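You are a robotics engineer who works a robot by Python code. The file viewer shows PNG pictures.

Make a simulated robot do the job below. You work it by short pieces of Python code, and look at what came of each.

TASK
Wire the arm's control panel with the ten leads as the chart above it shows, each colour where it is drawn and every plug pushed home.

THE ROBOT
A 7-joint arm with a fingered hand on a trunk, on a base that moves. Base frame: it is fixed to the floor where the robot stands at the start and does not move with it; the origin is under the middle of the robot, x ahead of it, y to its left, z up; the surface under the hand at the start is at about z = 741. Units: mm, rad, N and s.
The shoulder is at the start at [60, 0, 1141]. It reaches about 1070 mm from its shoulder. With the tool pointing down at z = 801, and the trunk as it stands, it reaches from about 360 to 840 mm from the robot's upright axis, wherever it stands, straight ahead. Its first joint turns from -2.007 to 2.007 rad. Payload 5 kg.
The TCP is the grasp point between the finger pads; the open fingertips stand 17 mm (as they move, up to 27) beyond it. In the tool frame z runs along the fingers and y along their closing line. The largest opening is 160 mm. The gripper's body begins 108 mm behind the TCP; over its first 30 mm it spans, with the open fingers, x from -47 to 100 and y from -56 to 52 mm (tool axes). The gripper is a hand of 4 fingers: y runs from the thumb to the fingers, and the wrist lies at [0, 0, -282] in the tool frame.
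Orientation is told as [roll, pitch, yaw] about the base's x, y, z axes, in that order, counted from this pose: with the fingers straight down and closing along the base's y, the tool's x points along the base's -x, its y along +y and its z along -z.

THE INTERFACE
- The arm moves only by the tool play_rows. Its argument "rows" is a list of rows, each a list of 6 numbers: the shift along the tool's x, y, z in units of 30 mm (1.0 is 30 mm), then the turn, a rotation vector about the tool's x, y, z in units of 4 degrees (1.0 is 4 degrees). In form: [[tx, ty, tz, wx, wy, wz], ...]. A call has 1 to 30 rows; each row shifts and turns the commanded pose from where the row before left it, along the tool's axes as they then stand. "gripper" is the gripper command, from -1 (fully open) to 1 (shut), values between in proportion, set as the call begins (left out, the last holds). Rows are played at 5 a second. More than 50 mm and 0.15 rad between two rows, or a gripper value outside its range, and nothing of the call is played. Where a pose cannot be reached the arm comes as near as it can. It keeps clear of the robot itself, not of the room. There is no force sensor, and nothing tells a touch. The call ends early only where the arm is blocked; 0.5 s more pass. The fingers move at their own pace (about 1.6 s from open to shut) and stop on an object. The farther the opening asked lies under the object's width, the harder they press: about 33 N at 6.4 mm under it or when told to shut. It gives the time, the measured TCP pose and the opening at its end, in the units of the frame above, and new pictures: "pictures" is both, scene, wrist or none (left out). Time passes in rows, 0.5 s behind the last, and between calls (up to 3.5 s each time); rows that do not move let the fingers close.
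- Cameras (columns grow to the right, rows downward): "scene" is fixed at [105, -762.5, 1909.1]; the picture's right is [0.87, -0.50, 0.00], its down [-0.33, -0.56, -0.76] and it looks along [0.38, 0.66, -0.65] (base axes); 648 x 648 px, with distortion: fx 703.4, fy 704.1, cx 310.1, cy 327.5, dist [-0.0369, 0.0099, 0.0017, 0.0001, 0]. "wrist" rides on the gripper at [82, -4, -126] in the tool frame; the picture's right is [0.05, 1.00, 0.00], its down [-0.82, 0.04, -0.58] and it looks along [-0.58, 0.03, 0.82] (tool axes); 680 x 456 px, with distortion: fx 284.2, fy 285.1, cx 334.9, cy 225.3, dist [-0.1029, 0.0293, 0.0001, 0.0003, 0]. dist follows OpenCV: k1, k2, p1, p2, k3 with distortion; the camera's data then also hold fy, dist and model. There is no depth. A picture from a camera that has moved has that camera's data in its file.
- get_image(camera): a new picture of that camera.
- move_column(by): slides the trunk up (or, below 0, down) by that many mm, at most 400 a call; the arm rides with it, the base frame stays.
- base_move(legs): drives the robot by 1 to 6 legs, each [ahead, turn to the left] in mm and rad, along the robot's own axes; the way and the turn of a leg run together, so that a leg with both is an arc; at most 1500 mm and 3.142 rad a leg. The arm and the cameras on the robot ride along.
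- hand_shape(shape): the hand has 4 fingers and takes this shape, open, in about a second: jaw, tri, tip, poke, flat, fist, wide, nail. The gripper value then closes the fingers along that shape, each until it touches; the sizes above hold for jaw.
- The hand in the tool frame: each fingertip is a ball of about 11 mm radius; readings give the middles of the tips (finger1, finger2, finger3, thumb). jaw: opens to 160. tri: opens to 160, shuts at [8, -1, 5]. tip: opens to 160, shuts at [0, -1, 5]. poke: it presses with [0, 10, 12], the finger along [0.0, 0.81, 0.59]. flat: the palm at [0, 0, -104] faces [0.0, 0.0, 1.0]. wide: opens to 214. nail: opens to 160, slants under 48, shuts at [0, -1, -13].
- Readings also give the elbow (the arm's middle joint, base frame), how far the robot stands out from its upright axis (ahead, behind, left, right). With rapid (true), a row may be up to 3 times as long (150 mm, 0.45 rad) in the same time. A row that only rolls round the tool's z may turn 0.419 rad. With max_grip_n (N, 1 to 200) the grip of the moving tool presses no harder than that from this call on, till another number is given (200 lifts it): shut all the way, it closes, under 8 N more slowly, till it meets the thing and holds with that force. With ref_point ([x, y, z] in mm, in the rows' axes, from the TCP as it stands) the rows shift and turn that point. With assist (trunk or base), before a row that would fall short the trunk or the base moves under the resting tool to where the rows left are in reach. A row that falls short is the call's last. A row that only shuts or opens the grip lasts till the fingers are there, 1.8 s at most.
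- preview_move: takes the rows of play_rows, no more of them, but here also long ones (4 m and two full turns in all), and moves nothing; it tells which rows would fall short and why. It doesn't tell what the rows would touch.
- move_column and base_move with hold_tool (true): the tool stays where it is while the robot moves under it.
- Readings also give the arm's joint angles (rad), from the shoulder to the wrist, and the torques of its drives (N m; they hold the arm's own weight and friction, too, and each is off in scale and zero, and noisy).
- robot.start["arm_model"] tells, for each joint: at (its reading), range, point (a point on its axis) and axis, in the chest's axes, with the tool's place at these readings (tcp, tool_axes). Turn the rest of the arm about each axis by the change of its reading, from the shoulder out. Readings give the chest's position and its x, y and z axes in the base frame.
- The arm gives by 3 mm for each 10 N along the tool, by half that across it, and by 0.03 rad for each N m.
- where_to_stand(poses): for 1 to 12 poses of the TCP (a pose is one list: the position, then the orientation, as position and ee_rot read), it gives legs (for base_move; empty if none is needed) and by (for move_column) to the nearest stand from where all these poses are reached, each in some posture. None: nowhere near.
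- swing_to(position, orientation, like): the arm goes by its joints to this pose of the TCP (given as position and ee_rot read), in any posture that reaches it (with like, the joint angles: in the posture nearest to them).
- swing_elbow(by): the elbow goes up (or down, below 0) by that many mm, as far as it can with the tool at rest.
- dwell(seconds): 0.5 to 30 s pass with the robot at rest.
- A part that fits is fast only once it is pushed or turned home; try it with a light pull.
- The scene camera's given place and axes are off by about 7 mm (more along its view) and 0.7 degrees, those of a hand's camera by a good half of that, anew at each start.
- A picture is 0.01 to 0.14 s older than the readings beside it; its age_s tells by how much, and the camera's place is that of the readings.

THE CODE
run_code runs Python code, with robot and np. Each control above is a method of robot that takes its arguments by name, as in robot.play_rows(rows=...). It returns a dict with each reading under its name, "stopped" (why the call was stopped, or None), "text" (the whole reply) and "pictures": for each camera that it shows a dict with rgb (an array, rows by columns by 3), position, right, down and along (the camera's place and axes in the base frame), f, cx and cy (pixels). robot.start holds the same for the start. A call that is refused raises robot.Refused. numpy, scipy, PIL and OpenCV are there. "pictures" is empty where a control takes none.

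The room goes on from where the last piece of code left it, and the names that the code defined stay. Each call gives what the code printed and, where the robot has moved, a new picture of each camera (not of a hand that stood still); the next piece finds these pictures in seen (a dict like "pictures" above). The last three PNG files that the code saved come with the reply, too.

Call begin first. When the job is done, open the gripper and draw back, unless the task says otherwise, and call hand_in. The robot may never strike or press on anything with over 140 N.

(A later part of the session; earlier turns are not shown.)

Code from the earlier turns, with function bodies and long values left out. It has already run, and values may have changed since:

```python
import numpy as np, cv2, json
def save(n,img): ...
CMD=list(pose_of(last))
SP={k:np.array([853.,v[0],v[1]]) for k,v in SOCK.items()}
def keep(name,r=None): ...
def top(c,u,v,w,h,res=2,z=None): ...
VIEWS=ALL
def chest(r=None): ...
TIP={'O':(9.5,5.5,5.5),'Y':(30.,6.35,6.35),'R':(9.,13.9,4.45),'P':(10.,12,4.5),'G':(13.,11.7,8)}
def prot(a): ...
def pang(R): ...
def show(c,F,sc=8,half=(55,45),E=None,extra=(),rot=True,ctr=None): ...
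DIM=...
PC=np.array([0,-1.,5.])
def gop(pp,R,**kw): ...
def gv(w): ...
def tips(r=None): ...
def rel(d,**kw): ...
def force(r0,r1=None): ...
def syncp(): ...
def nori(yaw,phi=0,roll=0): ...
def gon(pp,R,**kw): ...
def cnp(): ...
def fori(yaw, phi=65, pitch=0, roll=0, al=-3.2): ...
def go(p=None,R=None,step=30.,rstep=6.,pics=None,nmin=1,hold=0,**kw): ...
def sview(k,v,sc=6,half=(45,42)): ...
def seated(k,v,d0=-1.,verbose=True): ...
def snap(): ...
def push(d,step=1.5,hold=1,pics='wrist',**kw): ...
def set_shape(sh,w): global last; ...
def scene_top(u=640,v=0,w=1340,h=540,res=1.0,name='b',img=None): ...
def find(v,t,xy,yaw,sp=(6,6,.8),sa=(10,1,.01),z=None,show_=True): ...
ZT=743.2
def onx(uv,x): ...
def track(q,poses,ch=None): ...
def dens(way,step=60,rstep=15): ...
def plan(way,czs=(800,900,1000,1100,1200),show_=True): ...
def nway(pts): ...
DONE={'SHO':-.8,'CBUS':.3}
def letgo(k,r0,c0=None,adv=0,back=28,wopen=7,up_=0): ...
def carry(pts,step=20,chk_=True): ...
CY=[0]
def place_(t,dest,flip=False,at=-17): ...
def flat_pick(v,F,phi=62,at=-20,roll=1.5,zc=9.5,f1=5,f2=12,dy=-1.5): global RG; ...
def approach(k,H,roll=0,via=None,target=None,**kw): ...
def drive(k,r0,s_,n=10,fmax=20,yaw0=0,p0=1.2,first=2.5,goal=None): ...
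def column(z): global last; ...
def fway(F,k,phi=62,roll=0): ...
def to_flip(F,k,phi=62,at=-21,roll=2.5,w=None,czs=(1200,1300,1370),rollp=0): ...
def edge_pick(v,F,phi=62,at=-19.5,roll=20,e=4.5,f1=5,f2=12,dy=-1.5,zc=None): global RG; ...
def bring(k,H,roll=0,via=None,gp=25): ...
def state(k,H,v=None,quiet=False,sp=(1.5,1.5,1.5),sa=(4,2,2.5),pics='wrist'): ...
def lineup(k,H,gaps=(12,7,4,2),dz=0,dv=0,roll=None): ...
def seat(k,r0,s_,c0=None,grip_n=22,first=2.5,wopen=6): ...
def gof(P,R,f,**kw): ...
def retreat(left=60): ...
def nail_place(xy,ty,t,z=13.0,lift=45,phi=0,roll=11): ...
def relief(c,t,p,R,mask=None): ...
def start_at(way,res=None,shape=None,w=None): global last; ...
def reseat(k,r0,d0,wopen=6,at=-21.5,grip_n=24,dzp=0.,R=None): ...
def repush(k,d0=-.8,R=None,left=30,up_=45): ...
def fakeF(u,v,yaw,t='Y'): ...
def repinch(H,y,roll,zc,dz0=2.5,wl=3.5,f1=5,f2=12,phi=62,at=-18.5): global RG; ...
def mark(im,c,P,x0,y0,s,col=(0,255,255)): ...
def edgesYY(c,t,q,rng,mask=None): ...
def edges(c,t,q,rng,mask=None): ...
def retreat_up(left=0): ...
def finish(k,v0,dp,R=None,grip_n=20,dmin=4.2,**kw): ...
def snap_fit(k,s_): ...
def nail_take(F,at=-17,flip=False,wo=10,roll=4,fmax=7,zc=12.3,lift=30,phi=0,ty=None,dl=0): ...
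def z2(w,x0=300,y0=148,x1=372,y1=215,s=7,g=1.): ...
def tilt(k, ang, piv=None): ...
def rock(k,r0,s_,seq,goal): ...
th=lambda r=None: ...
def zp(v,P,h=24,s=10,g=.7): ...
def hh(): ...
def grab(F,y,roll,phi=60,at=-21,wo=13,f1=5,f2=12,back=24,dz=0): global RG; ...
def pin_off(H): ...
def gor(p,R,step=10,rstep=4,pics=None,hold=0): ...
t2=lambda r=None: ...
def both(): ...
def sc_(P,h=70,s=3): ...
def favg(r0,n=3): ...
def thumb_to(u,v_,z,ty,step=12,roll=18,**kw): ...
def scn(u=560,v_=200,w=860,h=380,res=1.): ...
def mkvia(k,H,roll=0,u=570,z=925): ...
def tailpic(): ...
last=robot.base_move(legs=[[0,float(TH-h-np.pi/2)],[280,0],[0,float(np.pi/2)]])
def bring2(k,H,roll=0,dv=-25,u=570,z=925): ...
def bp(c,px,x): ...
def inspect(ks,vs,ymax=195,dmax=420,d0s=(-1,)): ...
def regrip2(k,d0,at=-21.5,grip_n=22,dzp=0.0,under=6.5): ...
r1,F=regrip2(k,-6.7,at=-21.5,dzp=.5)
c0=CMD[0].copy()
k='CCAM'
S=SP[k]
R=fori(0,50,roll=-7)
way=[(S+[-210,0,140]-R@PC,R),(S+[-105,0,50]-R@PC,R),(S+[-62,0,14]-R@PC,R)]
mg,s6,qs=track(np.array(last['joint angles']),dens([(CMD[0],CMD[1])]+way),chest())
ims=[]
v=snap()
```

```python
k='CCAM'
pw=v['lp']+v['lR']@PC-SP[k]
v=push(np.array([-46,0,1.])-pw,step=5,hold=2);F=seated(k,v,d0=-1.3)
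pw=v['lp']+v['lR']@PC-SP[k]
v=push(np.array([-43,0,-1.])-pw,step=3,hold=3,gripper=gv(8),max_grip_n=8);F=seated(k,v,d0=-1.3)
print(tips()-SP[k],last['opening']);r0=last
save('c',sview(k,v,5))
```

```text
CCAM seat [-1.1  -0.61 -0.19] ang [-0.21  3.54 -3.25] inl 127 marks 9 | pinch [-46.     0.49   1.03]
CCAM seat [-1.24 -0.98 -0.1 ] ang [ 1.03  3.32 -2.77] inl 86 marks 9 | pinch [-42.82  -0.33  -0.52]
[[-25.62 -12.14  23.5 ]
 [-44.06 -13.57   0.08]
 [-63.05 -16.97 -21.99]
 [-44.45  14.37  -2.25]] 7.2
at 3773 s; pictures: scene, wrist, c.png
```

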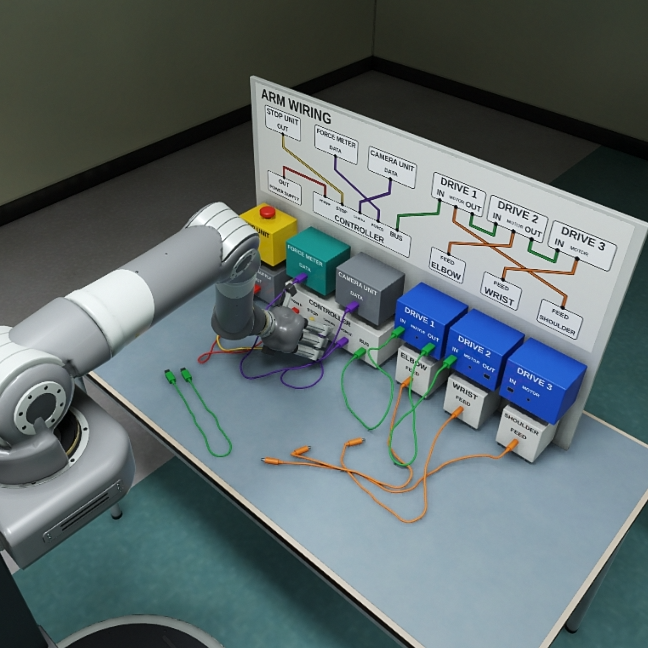

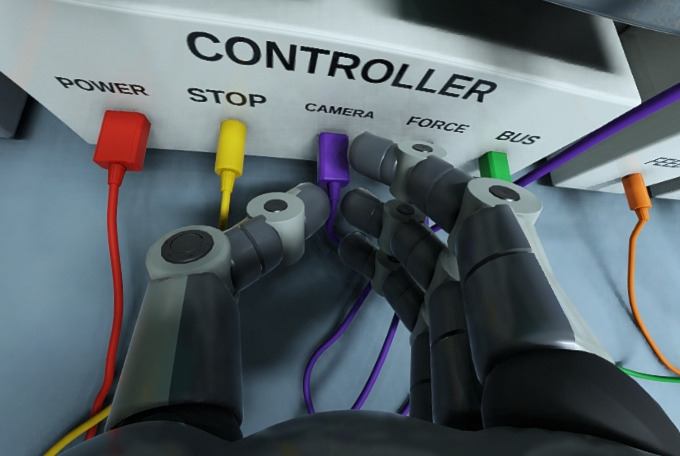

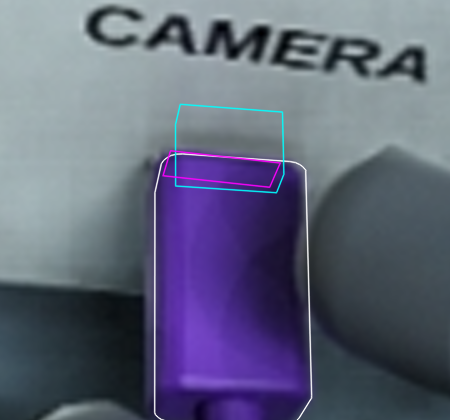

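```python
for i in range(9):
    v=push(2.5 if i<2 else 2.,step=2.5,hold=1);f=force(r0);F=seated(k,v,d0=-.8,verbose=False)
    pw=v['lp']+v['lR']@PC-SP[k]
    print(np.round(f,1),'seat',np.round(F['p']-SP[k],2),np.round(pang(F['R']),1),F['inl'],'pinch',np.round(pw,1),'op',last['opening'])
    if -f[0]>17 or pw[0]>-32: break
save('c',sview(k,v,5))
```

```text
[-1.7 -0.5  1.3] seat [-1.16 -1.02 -0.08] [ 0.7  3.6 -2.6] 96 pinch [-40.6  -0.3  -0.5] op 8.3
[-1.   0.3 -0.6] seat [-1.32 -1.01 -0.02] [-0.3  3.6 -2.7] 84 pinch [-38.2  -0.   -0.8] op 8.3
[-3.1  0.5  0.3] seat [-1.32 -0.9  -0.04] [-1.7  3.5 -2.9] 73 pinch [-37.4   0.1  -0.9] op 8.7
[-4.8  0.4  0.8] seat [-1.53 -0.56 -0.04] [-2.4  3.4 -2.6] 78 pinch [-36.6   0.8  -1.5] op 9.2
[-5.9  1.5 -0.3] seat [-1.44 -0.46 -0.05] [-3.5  3.2 -2.4] 81 pinch [-35.9   1.1  -1.6] op 9.1
[-8.2  2.   0.1] seat [-1.26 -0.11 -0.09] [-5.7  3.4 -2. ] 78 pinch [-35.1   2.1  -1.7] op 8.7
[-12.2   1.4   3.2] seat [-1.12 -0.27 -0.08] [-5.2  3.3 -2.2] 72 pinch [-34.6   2.6  -2. ] op 9.3
[-14.3   1.2   2. ] seat [-1.06 -0.2  -0.08] [-5.   3.4 -2. ] 71 pinch [-34.2   2.8  -2. ] op 8.5
[-17.8   0.6   3.4] seat [-0.99 -0.4  -0.08] [-3.9  3.6 -2.4] 75 pinch [-33.3   2.5  -2.9] op 8.6
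at 3779 s; pictures: scene, wrist, c.png
```

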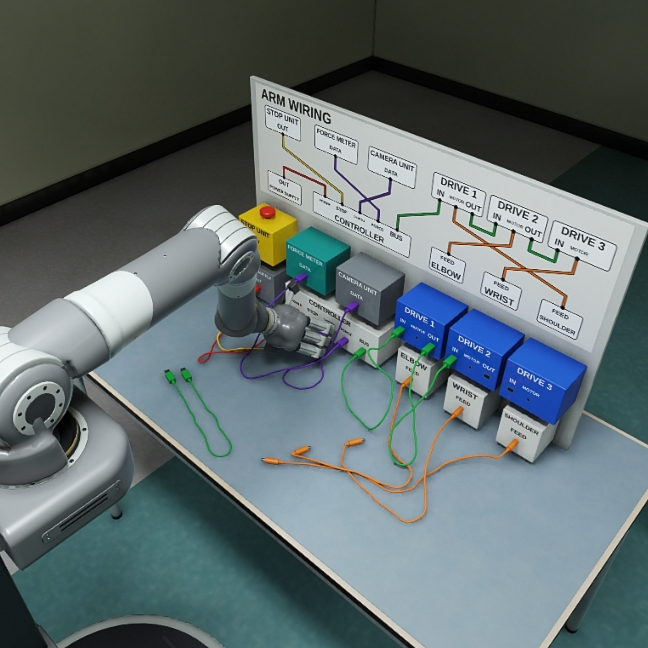

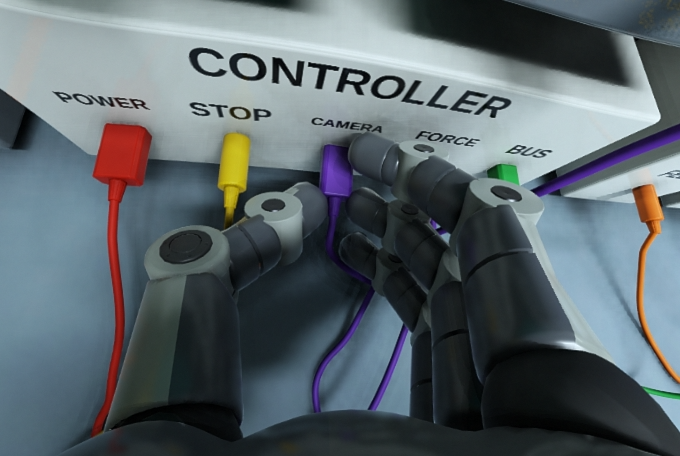

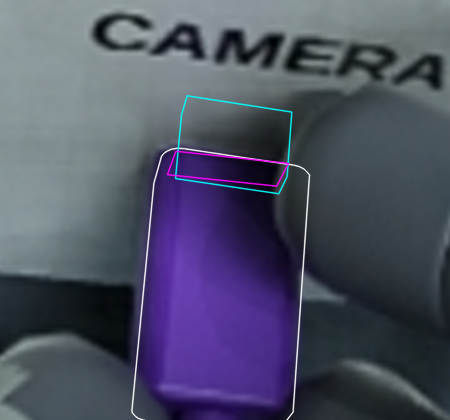

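```python
for d in ([0,-1.5,1.5],[0,-1.5,1.5],[.5,-1.,1.],[1,0,0]):
    v=push(d,step=2.5,hold=1);f=force(r0);F=seated(k,v,d0=-.6,verbose=False)
    pw=v['lp']+v['lR']@PC-SP[k]
    print(np.round(f,1),'seat',np.round(F['p']-SP[k],2),np.round(pang(F['R']),1),F['inl'],'pinch',np.round(pw,1),'op',last['opening'],'f1clear %.1f'%(SP[k][0]-tips()[0,0]-11))
    if -f[0]>24: break
save('c',sview(k,v,5))
```

```text
[-16.6  -0.3   3.4] seat [-0.37 -0.75 -0.06] [-0.6  3.5 -2.8] 72 pinch [-32.2   0.4  -1.3] op 7.7 f1clear 2.1
[-14.1   1.7  -0.1] seat [-0.31 -0.91 -0.03] [ 0.7  2.8 -2.5] 64 pinch [-32.3   0.   -0.6] op 7.6 f1clear 2.8
[-14.    3.1  -0.9] seat [-0.03 -1.21  0.01] [ 2.4  2.8 -2.6] 65 pinch [-32.   -0.2   0. ] op 9.6 f1clear 1.4
[-17.7   2.8   1.6] seat [ 0.02 -1.1  -0.  ] [ 2.5  2.4 -2.1] 61 pinch [-32.4   0.3   0.3] op 7.5 f1clear 1.7
at 3782 s; pictures: scene, wrist, c.png
```

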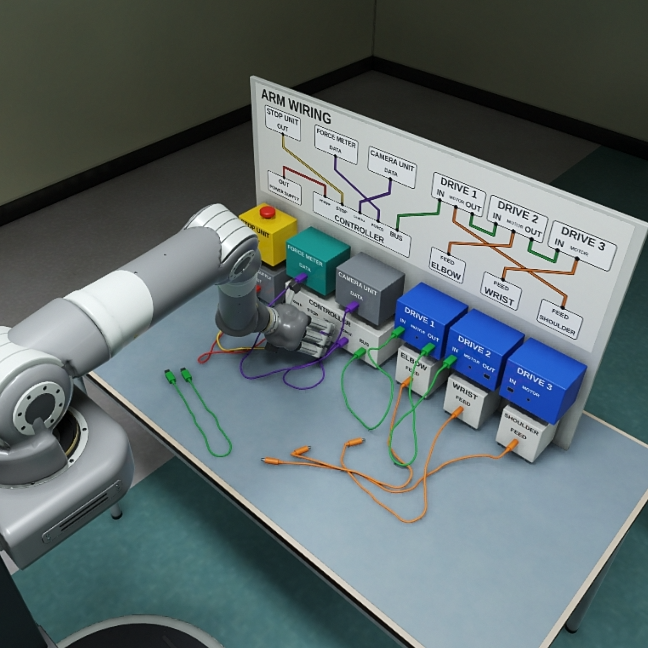

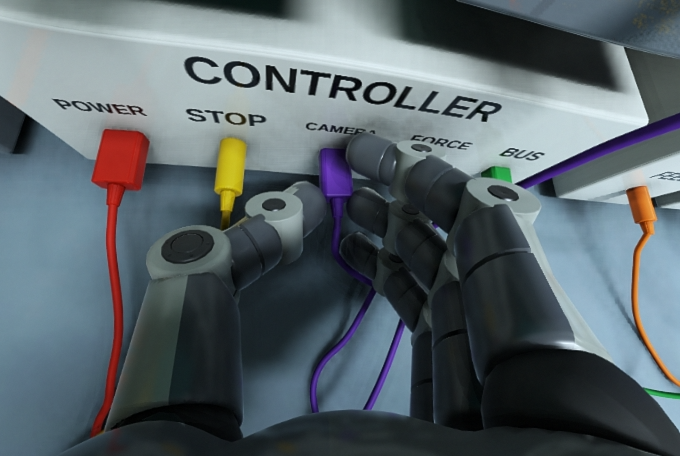

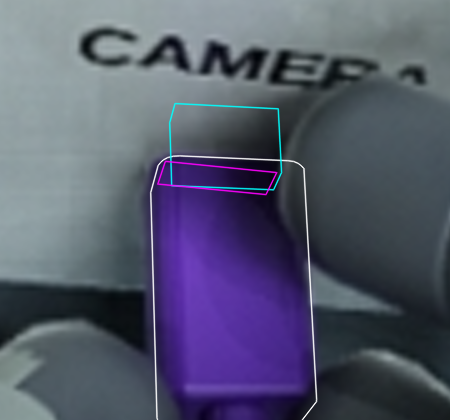

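```python
push([-8,1.5,-1.5],step=3,pics=None);print(force(r0))
push(0,hold=3,pics=None,gripper=gv(15),max_grip_n=200)
v=push(-9,step=3);F=seated(k,v,d0=-.3);im1=sview(k,v,5)
v=push([-14,0,10],step=5,hold=1);F=seated(k,v,d0=-.3);im2=sview(k,v,5)
syncp()
gop(SP[k]+[-105,0,50],CMD[1],step=10,hold=1);v1=snap()
save('c',np.hstack([im1,im2]))
```

```text
[-6.98  1.48  0.82]
CCAM seat [ 0.24 -0.82 -0.15] ang [ 3.66  2.98 -3.24] inl 108 marks 9 | pinch [-39.59  -1.89   1.82]
CCAM seat [ 0.07 -0.64 -0.19] ang [ 3.06  1.79 -2.49] inl 130 marks 9 | pinch [-53.96  -2.53  11.88]
at 3789 s; pictures: scene, wrist, c.png
```

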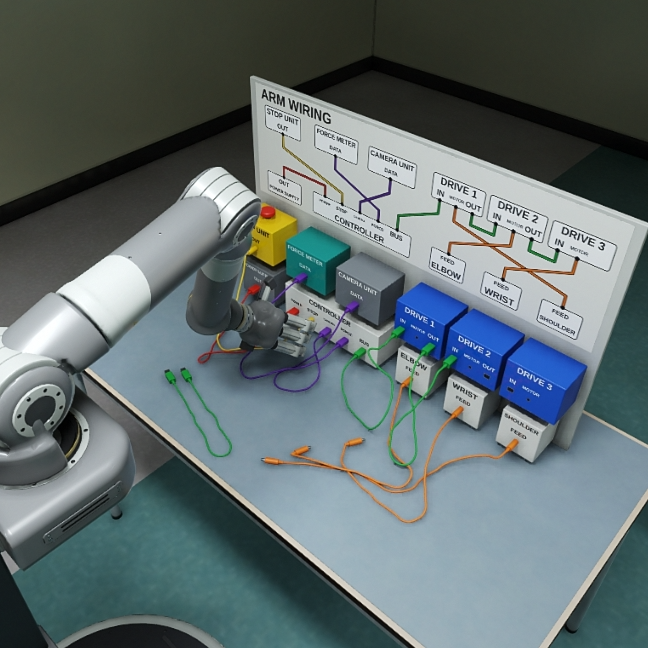

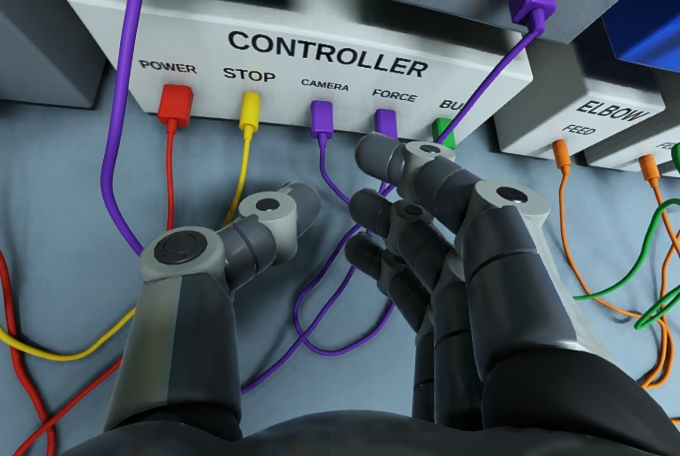

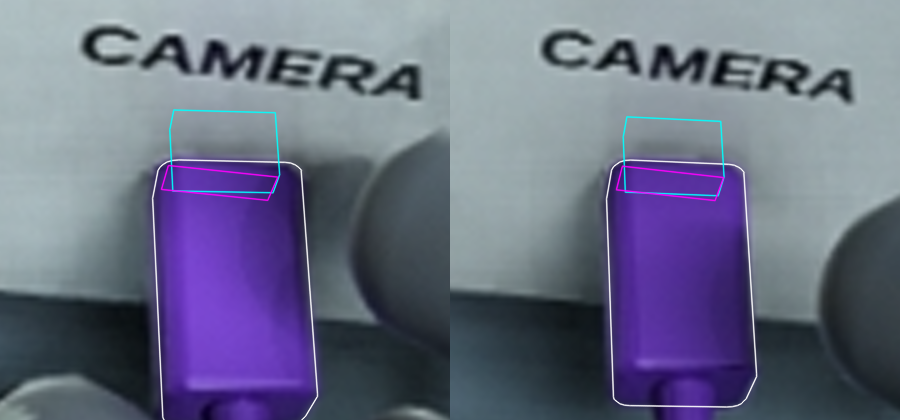

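```python
gop(SP[k]+[-160,0,95],CMD[1],step=12,hold=1);v2=snap()
gop(SP[k]+[-210,0,140],CMD[1],step=12,hold=1);v3=snap()
out,ims=inspect(['CPOW','CSTOP','CCAM','CFORCE','CBUS','FM','CU'],[v1,v2,v3])
DONE['CCAM']=.1
```

```text
CPOW seat [ 0.42  0.1  -0.37] ang [0.17 1.1  0.74] views 3 inl 272 / 297 sd 0.23
CSTOP seat [-0.03  0.06 -0.49] ang [-0.08 -0.29 -0.42] views 3 inl 240 / 243 sd 0.35
CCAM seat [ 0.01 -0.77 -0.35] ang [ 1.58 -1.   -4.53] views 3 inl 251 / 254 sd 0.34
CFORCE seat [ 0.32 -0.63 -0.39] ang [-0.56 -1.17 -5.09] views 3 inl 184 / 219 sd 0.31
CBUS seat [ 0.02 -0.12 -0.36] ang [ 0.07 -1.5  -0.37] views 3 inl 161 / 200 sd 0.27
FM not seen
CU not seen
at 3793 s; pictures: scene, wrist
```

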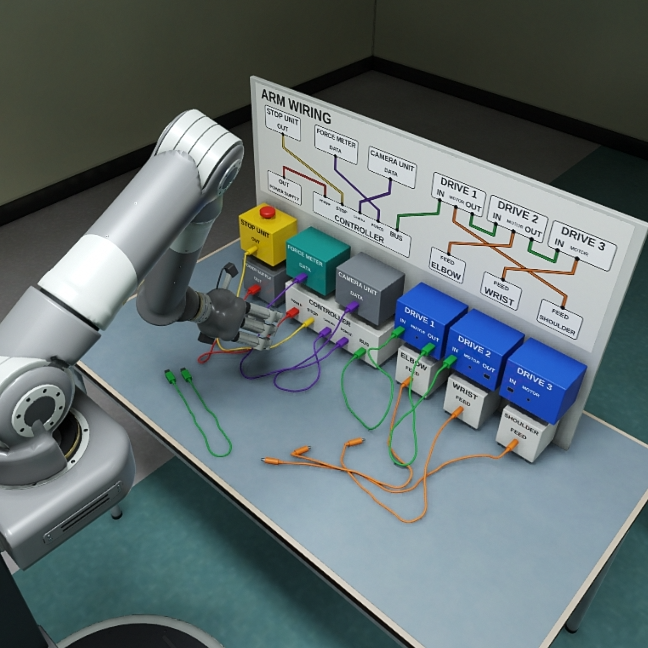

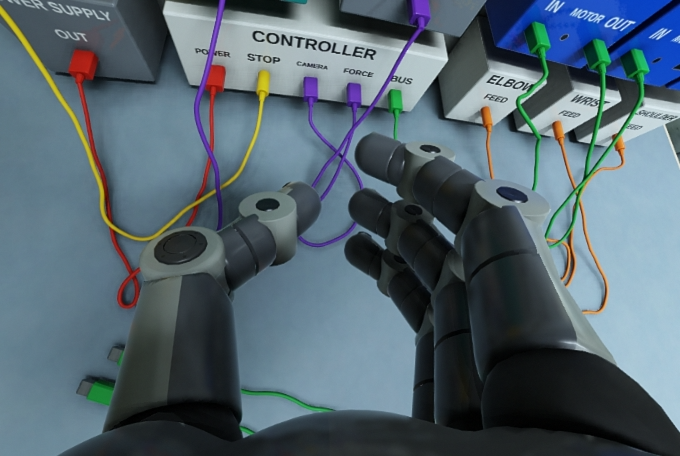

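```python
gop([600,150,1010],fori(0,40),step=20)
scene_top(640,0,1200,540,1.0)
```

```text
at 3795 s; pictures: scene, wrist, b.png
```

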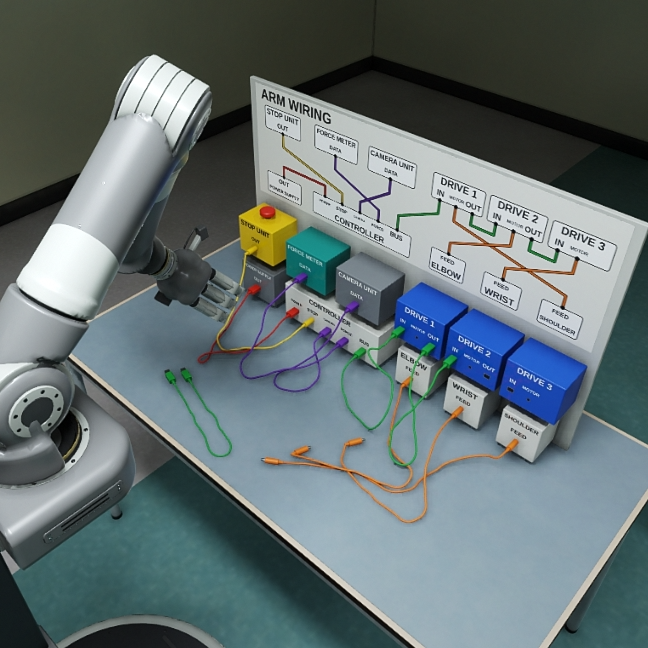

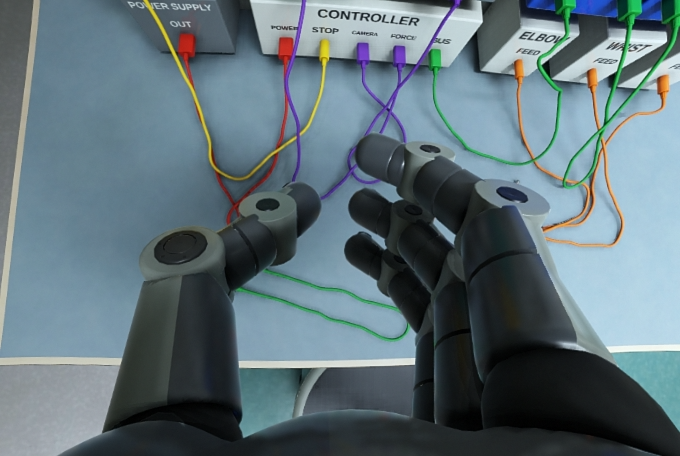

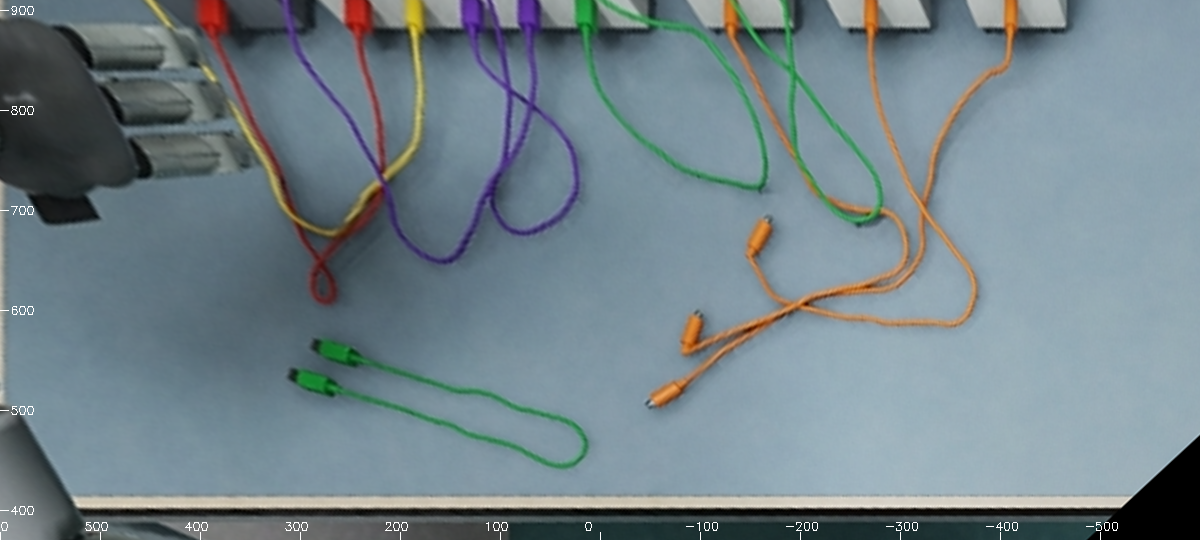

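```python
def fakeF(t,u,v,yaw):
    R=prot([yaw,0,0]);return dict(t=t,p=np.array([u,v,ZT+6])+17*R[:,0],R=R)
print(chest()[0])
for vv,kk in [(400,'D2OUT'),(370,'D2OUT'),(-250,'D3IN'),(-300,'D3IN')]:
    print(vv,kk);res=plan(fway(fakeF('G',419,vv,100),kk,62,-15),(1200,1300,1370))
```

```text
[  17.2   -81.61 1298.5 ]
400 D2OUT
plan cz 1370 margin 0.46 q6min 0.89 [-0.6   1.35  0.    1.85 -0.56 -1.35  1.59] [ 0.35  1.4  -0.    1.38  0.02 -0.89  1.57]
plan cz 1300 margin 0.32 q6min 0.86 [-0.6   1.16  0.    1.99 -0.58 -1.33  1.61] [ 0.35  1.23 -0.    1.52  0.01 -0.86  1.57]
370 D2OUT
plan cz 1370 margin 0.46 q6min 0.89 [-0.53  1.34  0.    1.89 -0.6  -1.38  1.56] [ 0.35  1.4  -0.    1.38  0.02 -0.89  1.57]
plan cz 1300 margin 0.33 q6min 0.86 [-0.53  1.16  0.    2.03 -0.62 -1.35  1.58] [ 0.35  1.23 -0.    1.52  0.01 -0.86  1.57]
-250 D3IN
plan cz 1300 margin 0.70 q6min 0.81 [ 0.89  1.25 -0.    1.57 -2.02 -1.64  1.95] [ 0.44  1.26 -0.    1.44 -0.14 -0.81  1.63]
plan cz 1370 margin 0.82 q6min 0.83 [ 0.89  1.42 -0.    1.42 -2.03 -1.62  1.93] [ 0.44  1.43 -0.    1.29 -0.13 -0.83  1.62]
-300 D3IN
plan cz 1300 margin 0.71 q6min 0.81 [ 0.94  1.3  -0.    1.41 -2.02 -1.77  2.05] [ 0.44  1.26 -0.    1.44 -0.14 -0.81  1.63]
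plan cz 1370 margin 0.64 q6min 0.83 [ 0.94  1.47 -0.    1.26 -2.03 -1.75  2.03] [ 0.44  1.43 -0.    1.29 -0.13 -0.83  1.62]
at 3795 s; pictures: none, as the robot has not moved
```

```python
pts=[(558,262,150,72),(558,262,12,72),(540,275,55,80),(430,315,45,100),(419,360,32,100)]
way=nway(pts);res=plan(way,(900,1000))
start_at(way,res,'nail',DIM['G'][1]+12)
gon([558,262,ZT+50],nori(72),pics='both',hold=2,gripper=gv(DIM['G'][1]+12));v=keep('pre')
F=find(v,'G',(564,278),72);FA=find(v,'G',(534,302),72)
save('a',np.hstack([show(v['cam'],F,4,E=F['E'][0]),show(v['cam'],FA,4,E=FA['E'][0])]))
save('b',top(v['cam'],550,270,240,160,3))
```

```text
plan cz 1000 margin 0.30 q6min 0.89 [-0.63  0.52  0.    1.55 -0.35  1.26 -2.55] [-0.92  0.61  0.    1.75 -0.24  0.91 -2.64]
plan cz 900 margin 0.22 q6min 1.15 [-0.63  0.44  0.    1.41 -0.45  1.54 -2.65] [-0.92  0.46  0.    1.69 -0.32  1.16 -2.72]
swing [-0.634, 0.52, 0.005, 1.552, -0.358, 1.257, -2.55] chest 1000.2
G p [559.73 271.97 749.68] ang [72.54 -0.28 -0.  ] dim [28.  15.7 12.1  2.8] n 134 134 mad 0.16 sd [0.08 0.2  0.38 0.17 0.94 0.01]
G p [529.39 295.66 748.18] ang [72.88  0.45  0.  ] dim [28.  15.7 12.1  2.8] n 75 58 mad 0.27 sd [0.18 0.39 0.69 0.38 0.95 0.01]
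at 3811 s; pictures: scene, wrist, a.png, b.png
```

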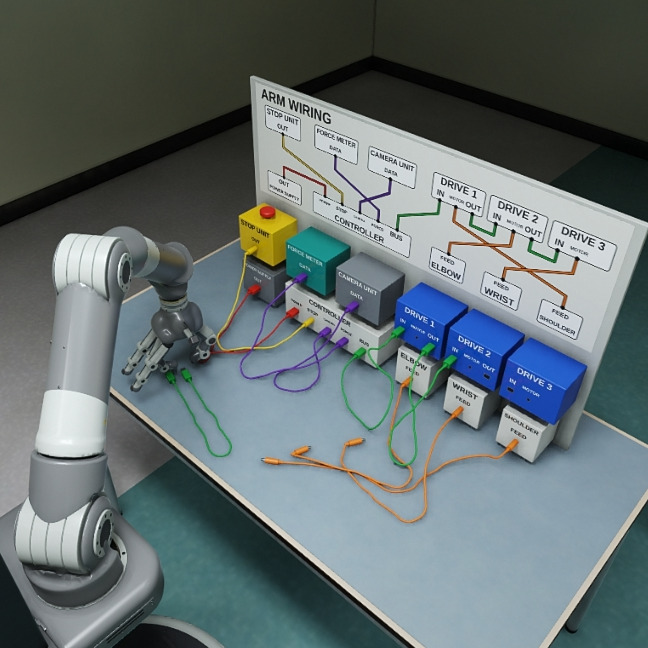

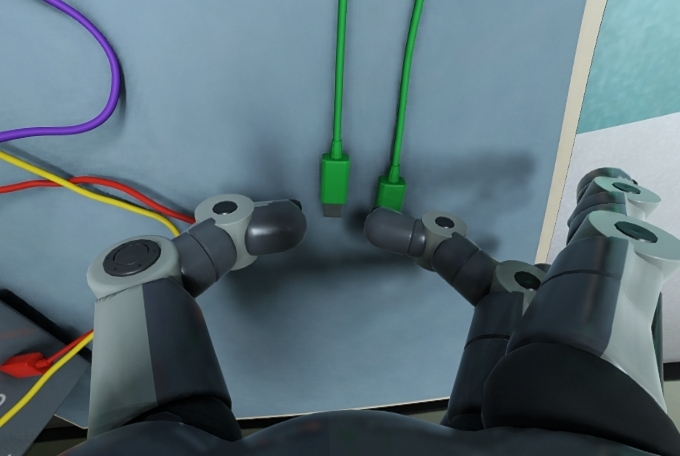

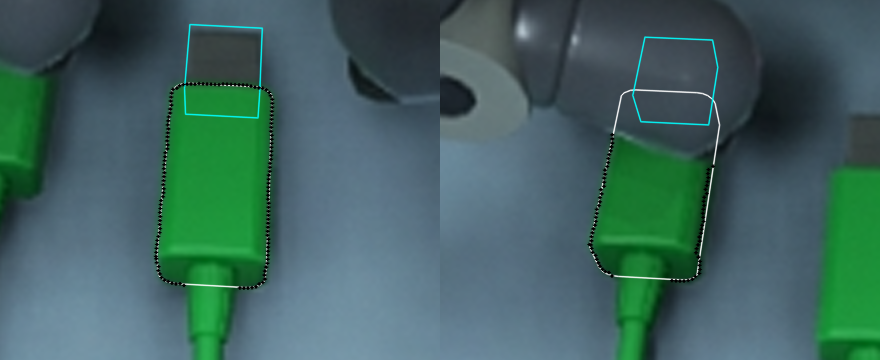

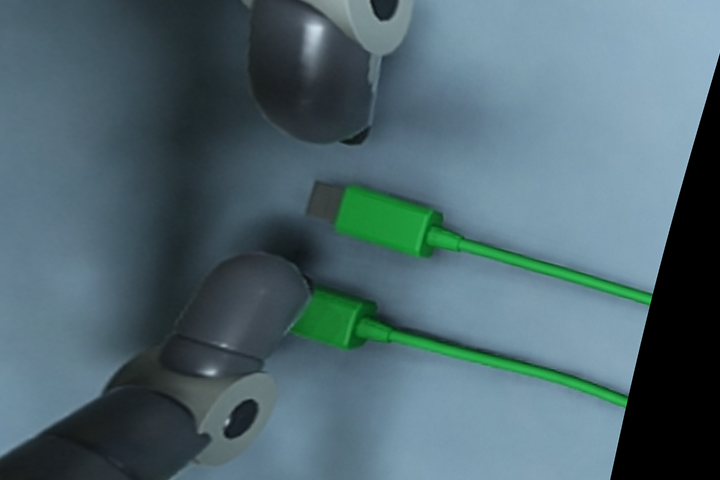

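```python
nail_take(F,at=-18.5,wo=7.5,roll=5,fmax=7,dl=-1.0)
CY[0]=72.5
```

```text
down 13.2 [ 0.91 -0.2   1.48] tips [25.9  14.25 26.49 12.67]
shut 11.2
up 0.2
Traceback (most recent call last):
  File "code300", line 1, in <module>
    nail_take(F,at=-18.5,wo=7.5,roll=5,fmax=7,dl=-1.0)
    ~~~~~~~~~^^^^^^^^^^^^^^^^^^^^^^^^^^^^^^^^^^^^^^^^^
  File "code214", line 10, in nail_take
    if last['opening']<2: raise RuntimeError('empty')
                          ^^^^^^^^^^^^^^^^^^^^^^^^^^^
RuntimeError: empty
at 3820 s; pictures: scene, wrist, a.png
```

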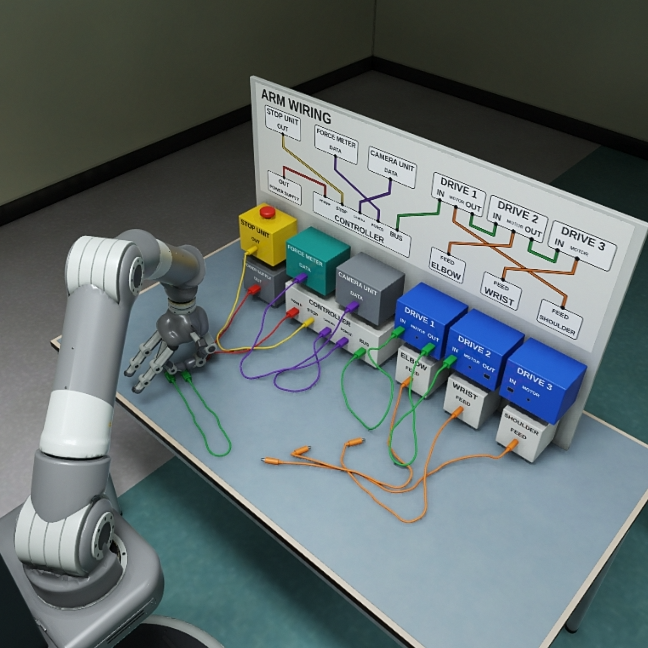

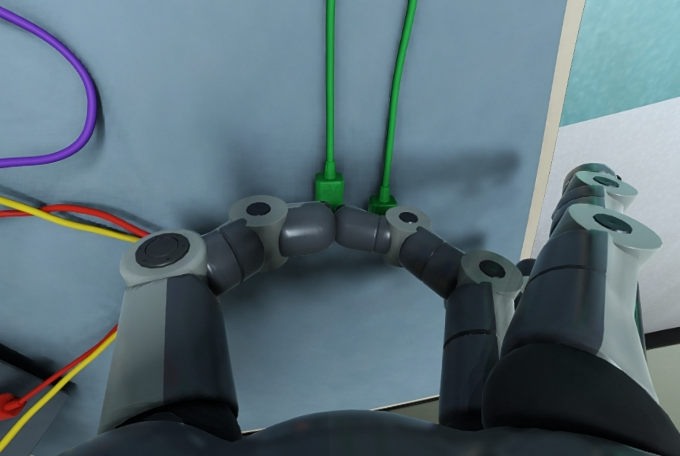

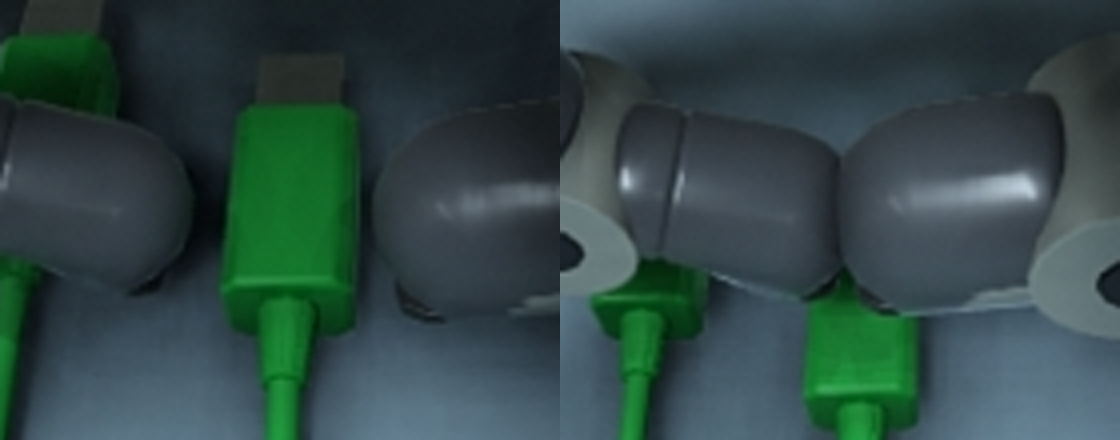

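```python
gon(cnp()+[0,0,8],nori(72),pics='wrist',hold=4,gripper=gv(28),max_grip_n=200);v=keep('pre')
F=find(v,'G',F['p'],72.5)
nail_take(F,at=-17.5,wo=8,roll=3.5,fmax=7,dl=-.5,zc=11.0)
```

```text
G p [559.36 273.99 749.82] ang [73.81 -0.17 -0.  ] dim [28.  15.7 12.1  2.8] n 129 129 mad 0.03 sd [0.09 0.23 0.38 0.17 0.91 0.01]
down 13.3 [ 0.68 -1.24  3.13] tips [19.71 14.39 23.18 12.75]
shut 8.9
up 8.8
at 3830 s; pictures: scene, wrist, a.png
```

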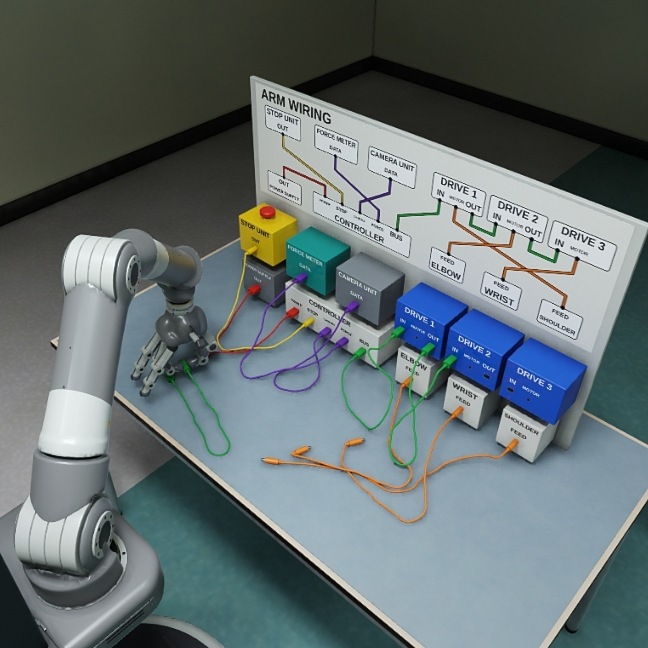

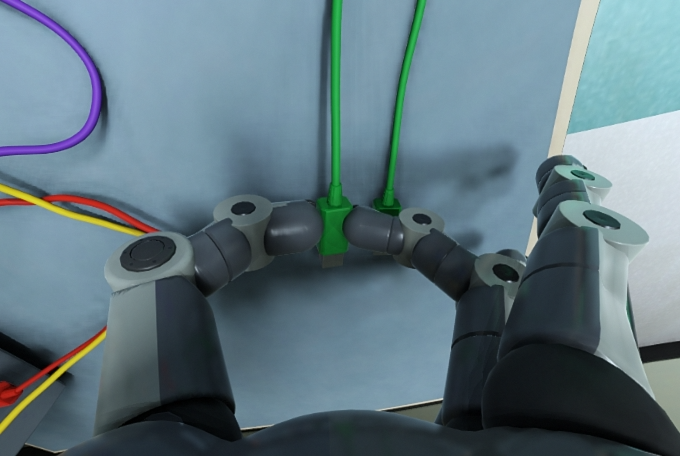

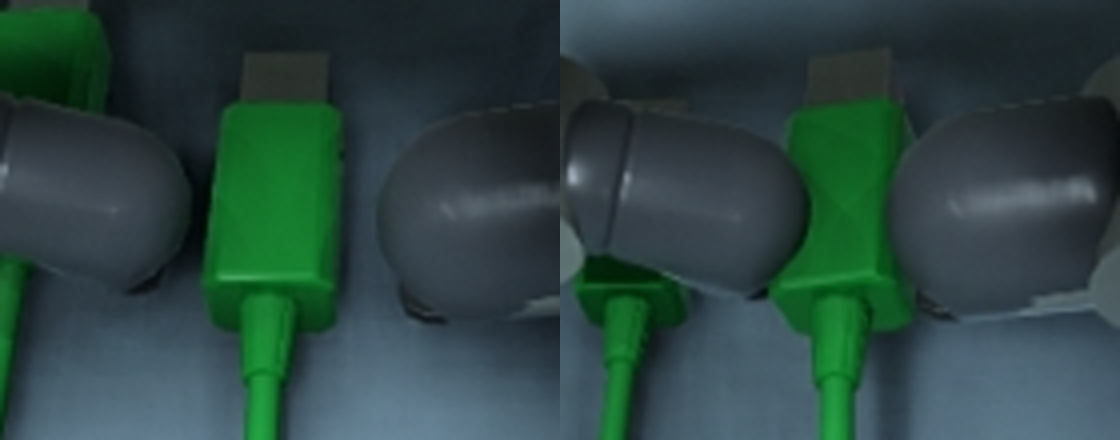

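```python
CY[0]=73.8
carry([None,(540,275,55,80),(432,315,45,100),(419,360,32,100)],step=14)
F=place_('G',(419,360,100))
```

```text
margin 0.30 q6 0.89
carried [-0.801, 0.618, 0.157, 1.747, -0.375, 0.922, -2.545] 8.8
G p [412.9  378.04 748.7 ] ang [99.44 -0.68 -0.  ] dim [28.  15.7 12.1  2.8] n 99 83 mad 0.22 sd [0.18 0.3  0.51 0.26 0.95 0.01]
e0 10.6
at 3841 s; pictures: scene, wrist, b.png
```

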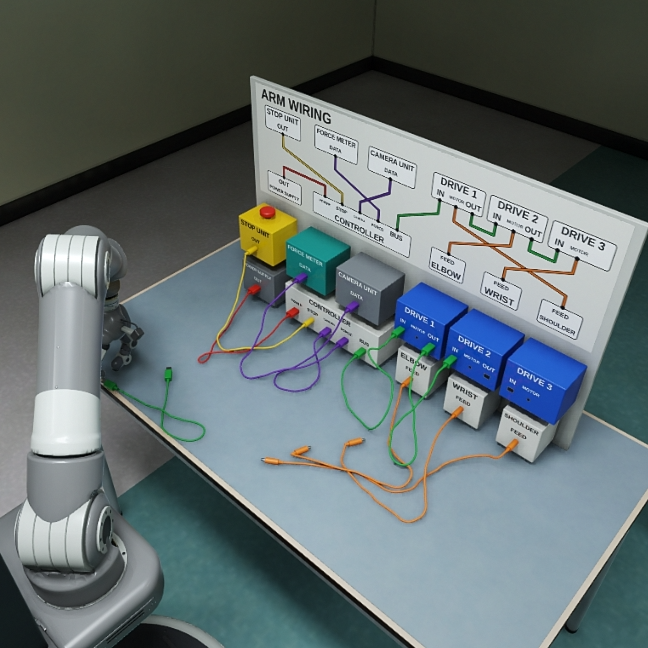

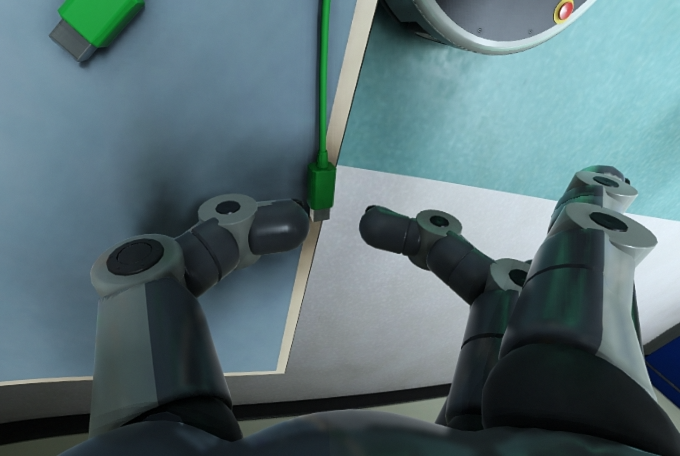

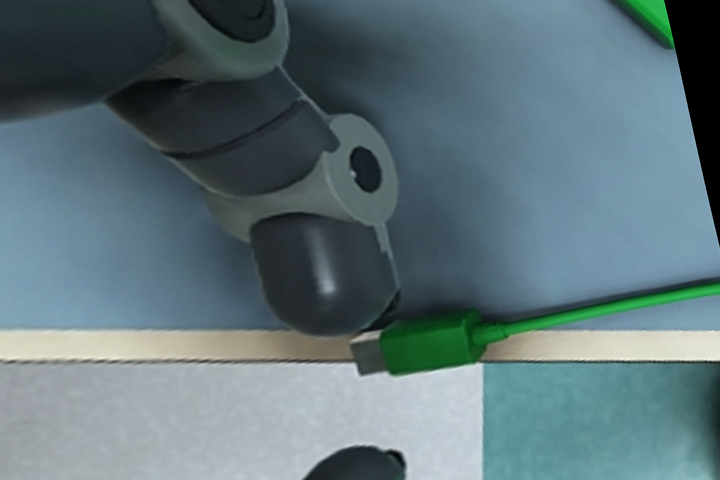

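```python
k='D2OUT'
v,F=to_flip(F,k,roll=-8,rollp=-15,czs=(1300,1370))
save('a',show(v['cam'],F,5,E=F['E'][0],rot=False))
```

```text
plan cz 1370 margin 0.46 q6min 0.90 [-0.53  1.34  0.    1.91 -0.58 -1.39  1.54] [ 0.35  1.4  -0.    1.38  0.03 -0.9   1.56]
plan cz 1300 margin 0.32 q6min 0.86 [-0.53  1.16  0.    2.06 -0.61 -1.37  1.57] [ 0.35  1.23 -0.    1.53  0.01 -0.86  1.56]
via 1 [217.85  87.02]
swing [-0.464, 1.344, 0.052, 1.913, -0.637, -1.335, 1.492] chest 1368.9
G p [412.37 378.78 747.35] ang [100.5    0.84  -0.  ] dim [28.  15.7 12.1  2.8] n 120 118 mad 0.27 sd [0.09 0.29 0.5  0.26 0.95 0.01]
at 3861 s; pictures: scene, wrist, a.png
```

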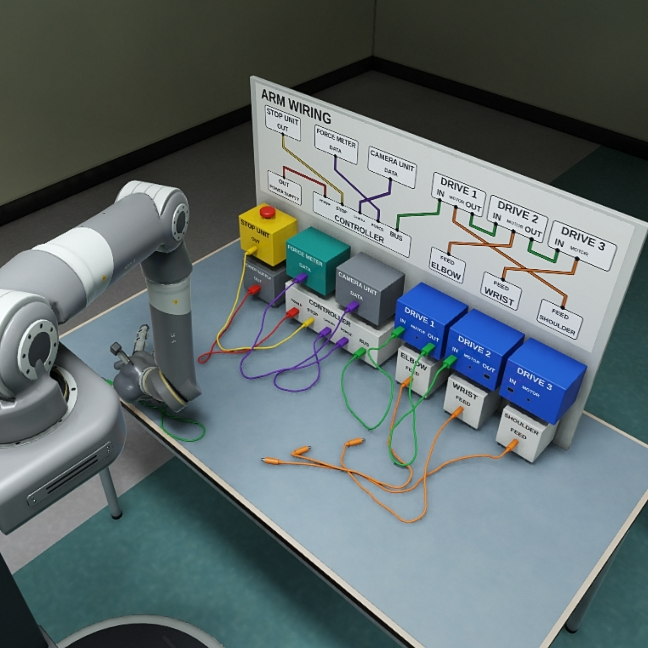

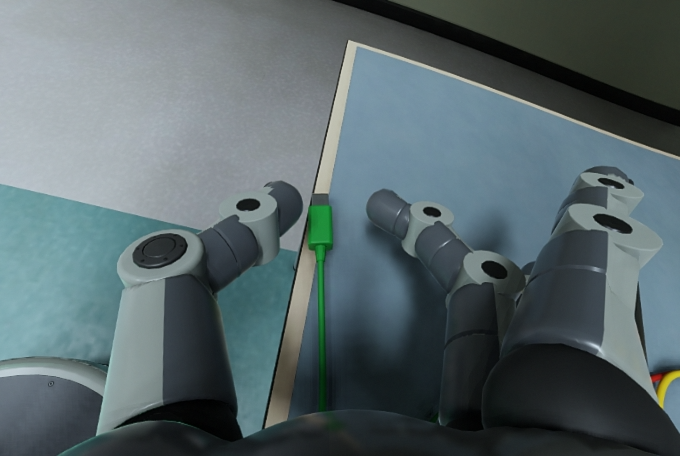

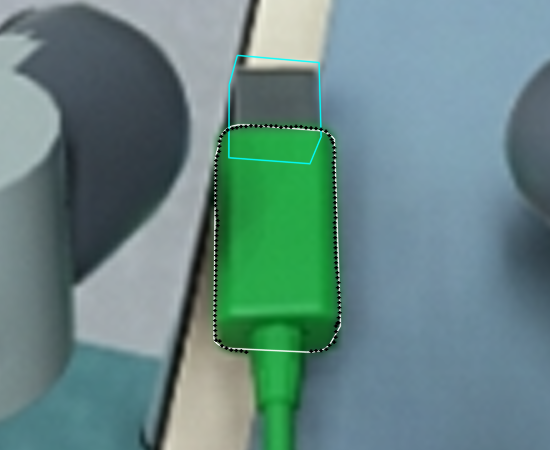

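```python
H=edge_pick(v,F,roll=19,e=6.5,at=-24)
print(pin_off(H))
```

```text
edge 406.1 e0 10.7 shift -4.2
down 3.9/4.9 [-0.42 -1.13  1.68] [80.7  12.99 29.89 -5.31] off [0.87 0.43]
shut 16.8 4.4 [-1.39 -1.53  2.25] gap 15.3
up 15.9 gap 14.9
in hand: front [21.39  0.35  0.27] ang [  1.22   1.31 -17.27] n 80 80 mad 0.19 sd [0.45 0.14 0.44 0.5  1.86 1.23]
[(-16.9, 77), (-17.3, 80), (-18.1, 78), (-16.4, 77), (-17.4, 77), (-18.2, 77)]
[ 0.   -0.04 -0.24]
at 3872 s; pictures: scene, wrist, a.png
```

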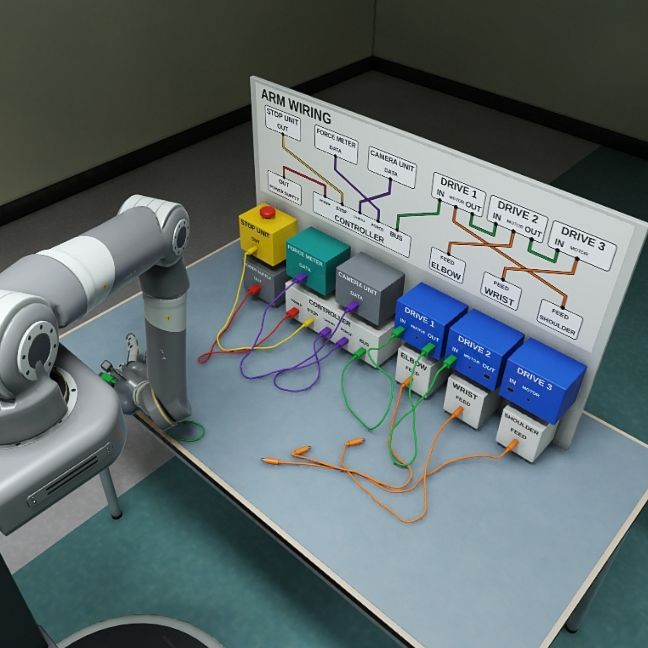

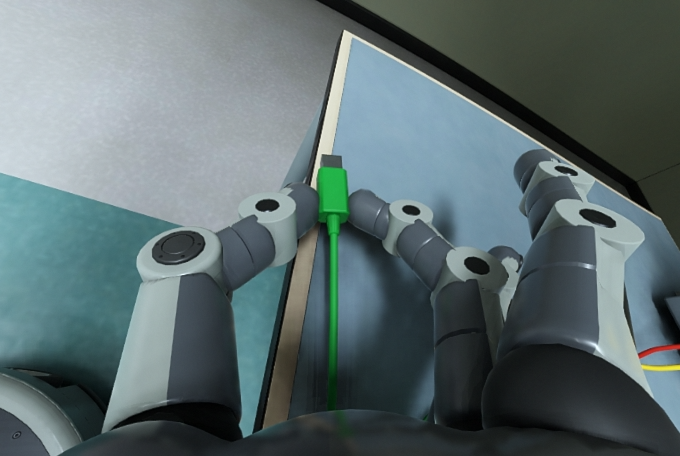

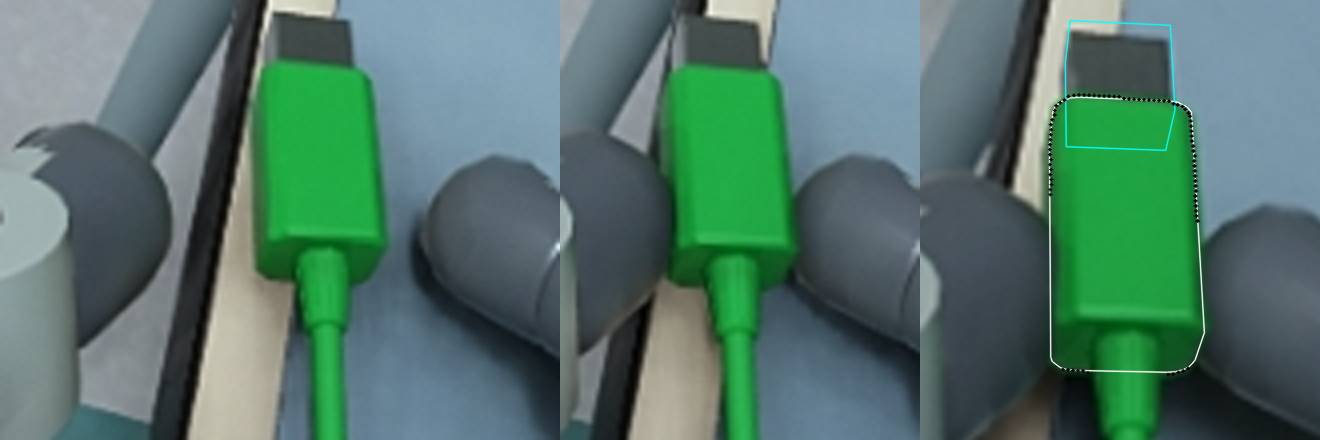

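```python
H=bring2(k,H,dv=-15)
scene_top(640,-50,1100,540,1.0)
```

```text
margin 0.40 q6 0.78 [ 0.38  1.41 -0.    1.33 -0.22 -0.78  1.9 ]
in hand: front [21.63  0.35  1.67] ang [  1.31   2.45 -19.54] n 83 83 mad 0.09 sd [0.49 0.08 0.44 0.35 2.63 1.08]
gaps [14.4 14.7 14.9] hand [-0.41 -2.74  0.51] [0.398, 1.333, -0.037, 1.497, -0.234, -0.887, 1.976]
at 3888 s; pictures: scene, wrist, b.png
```

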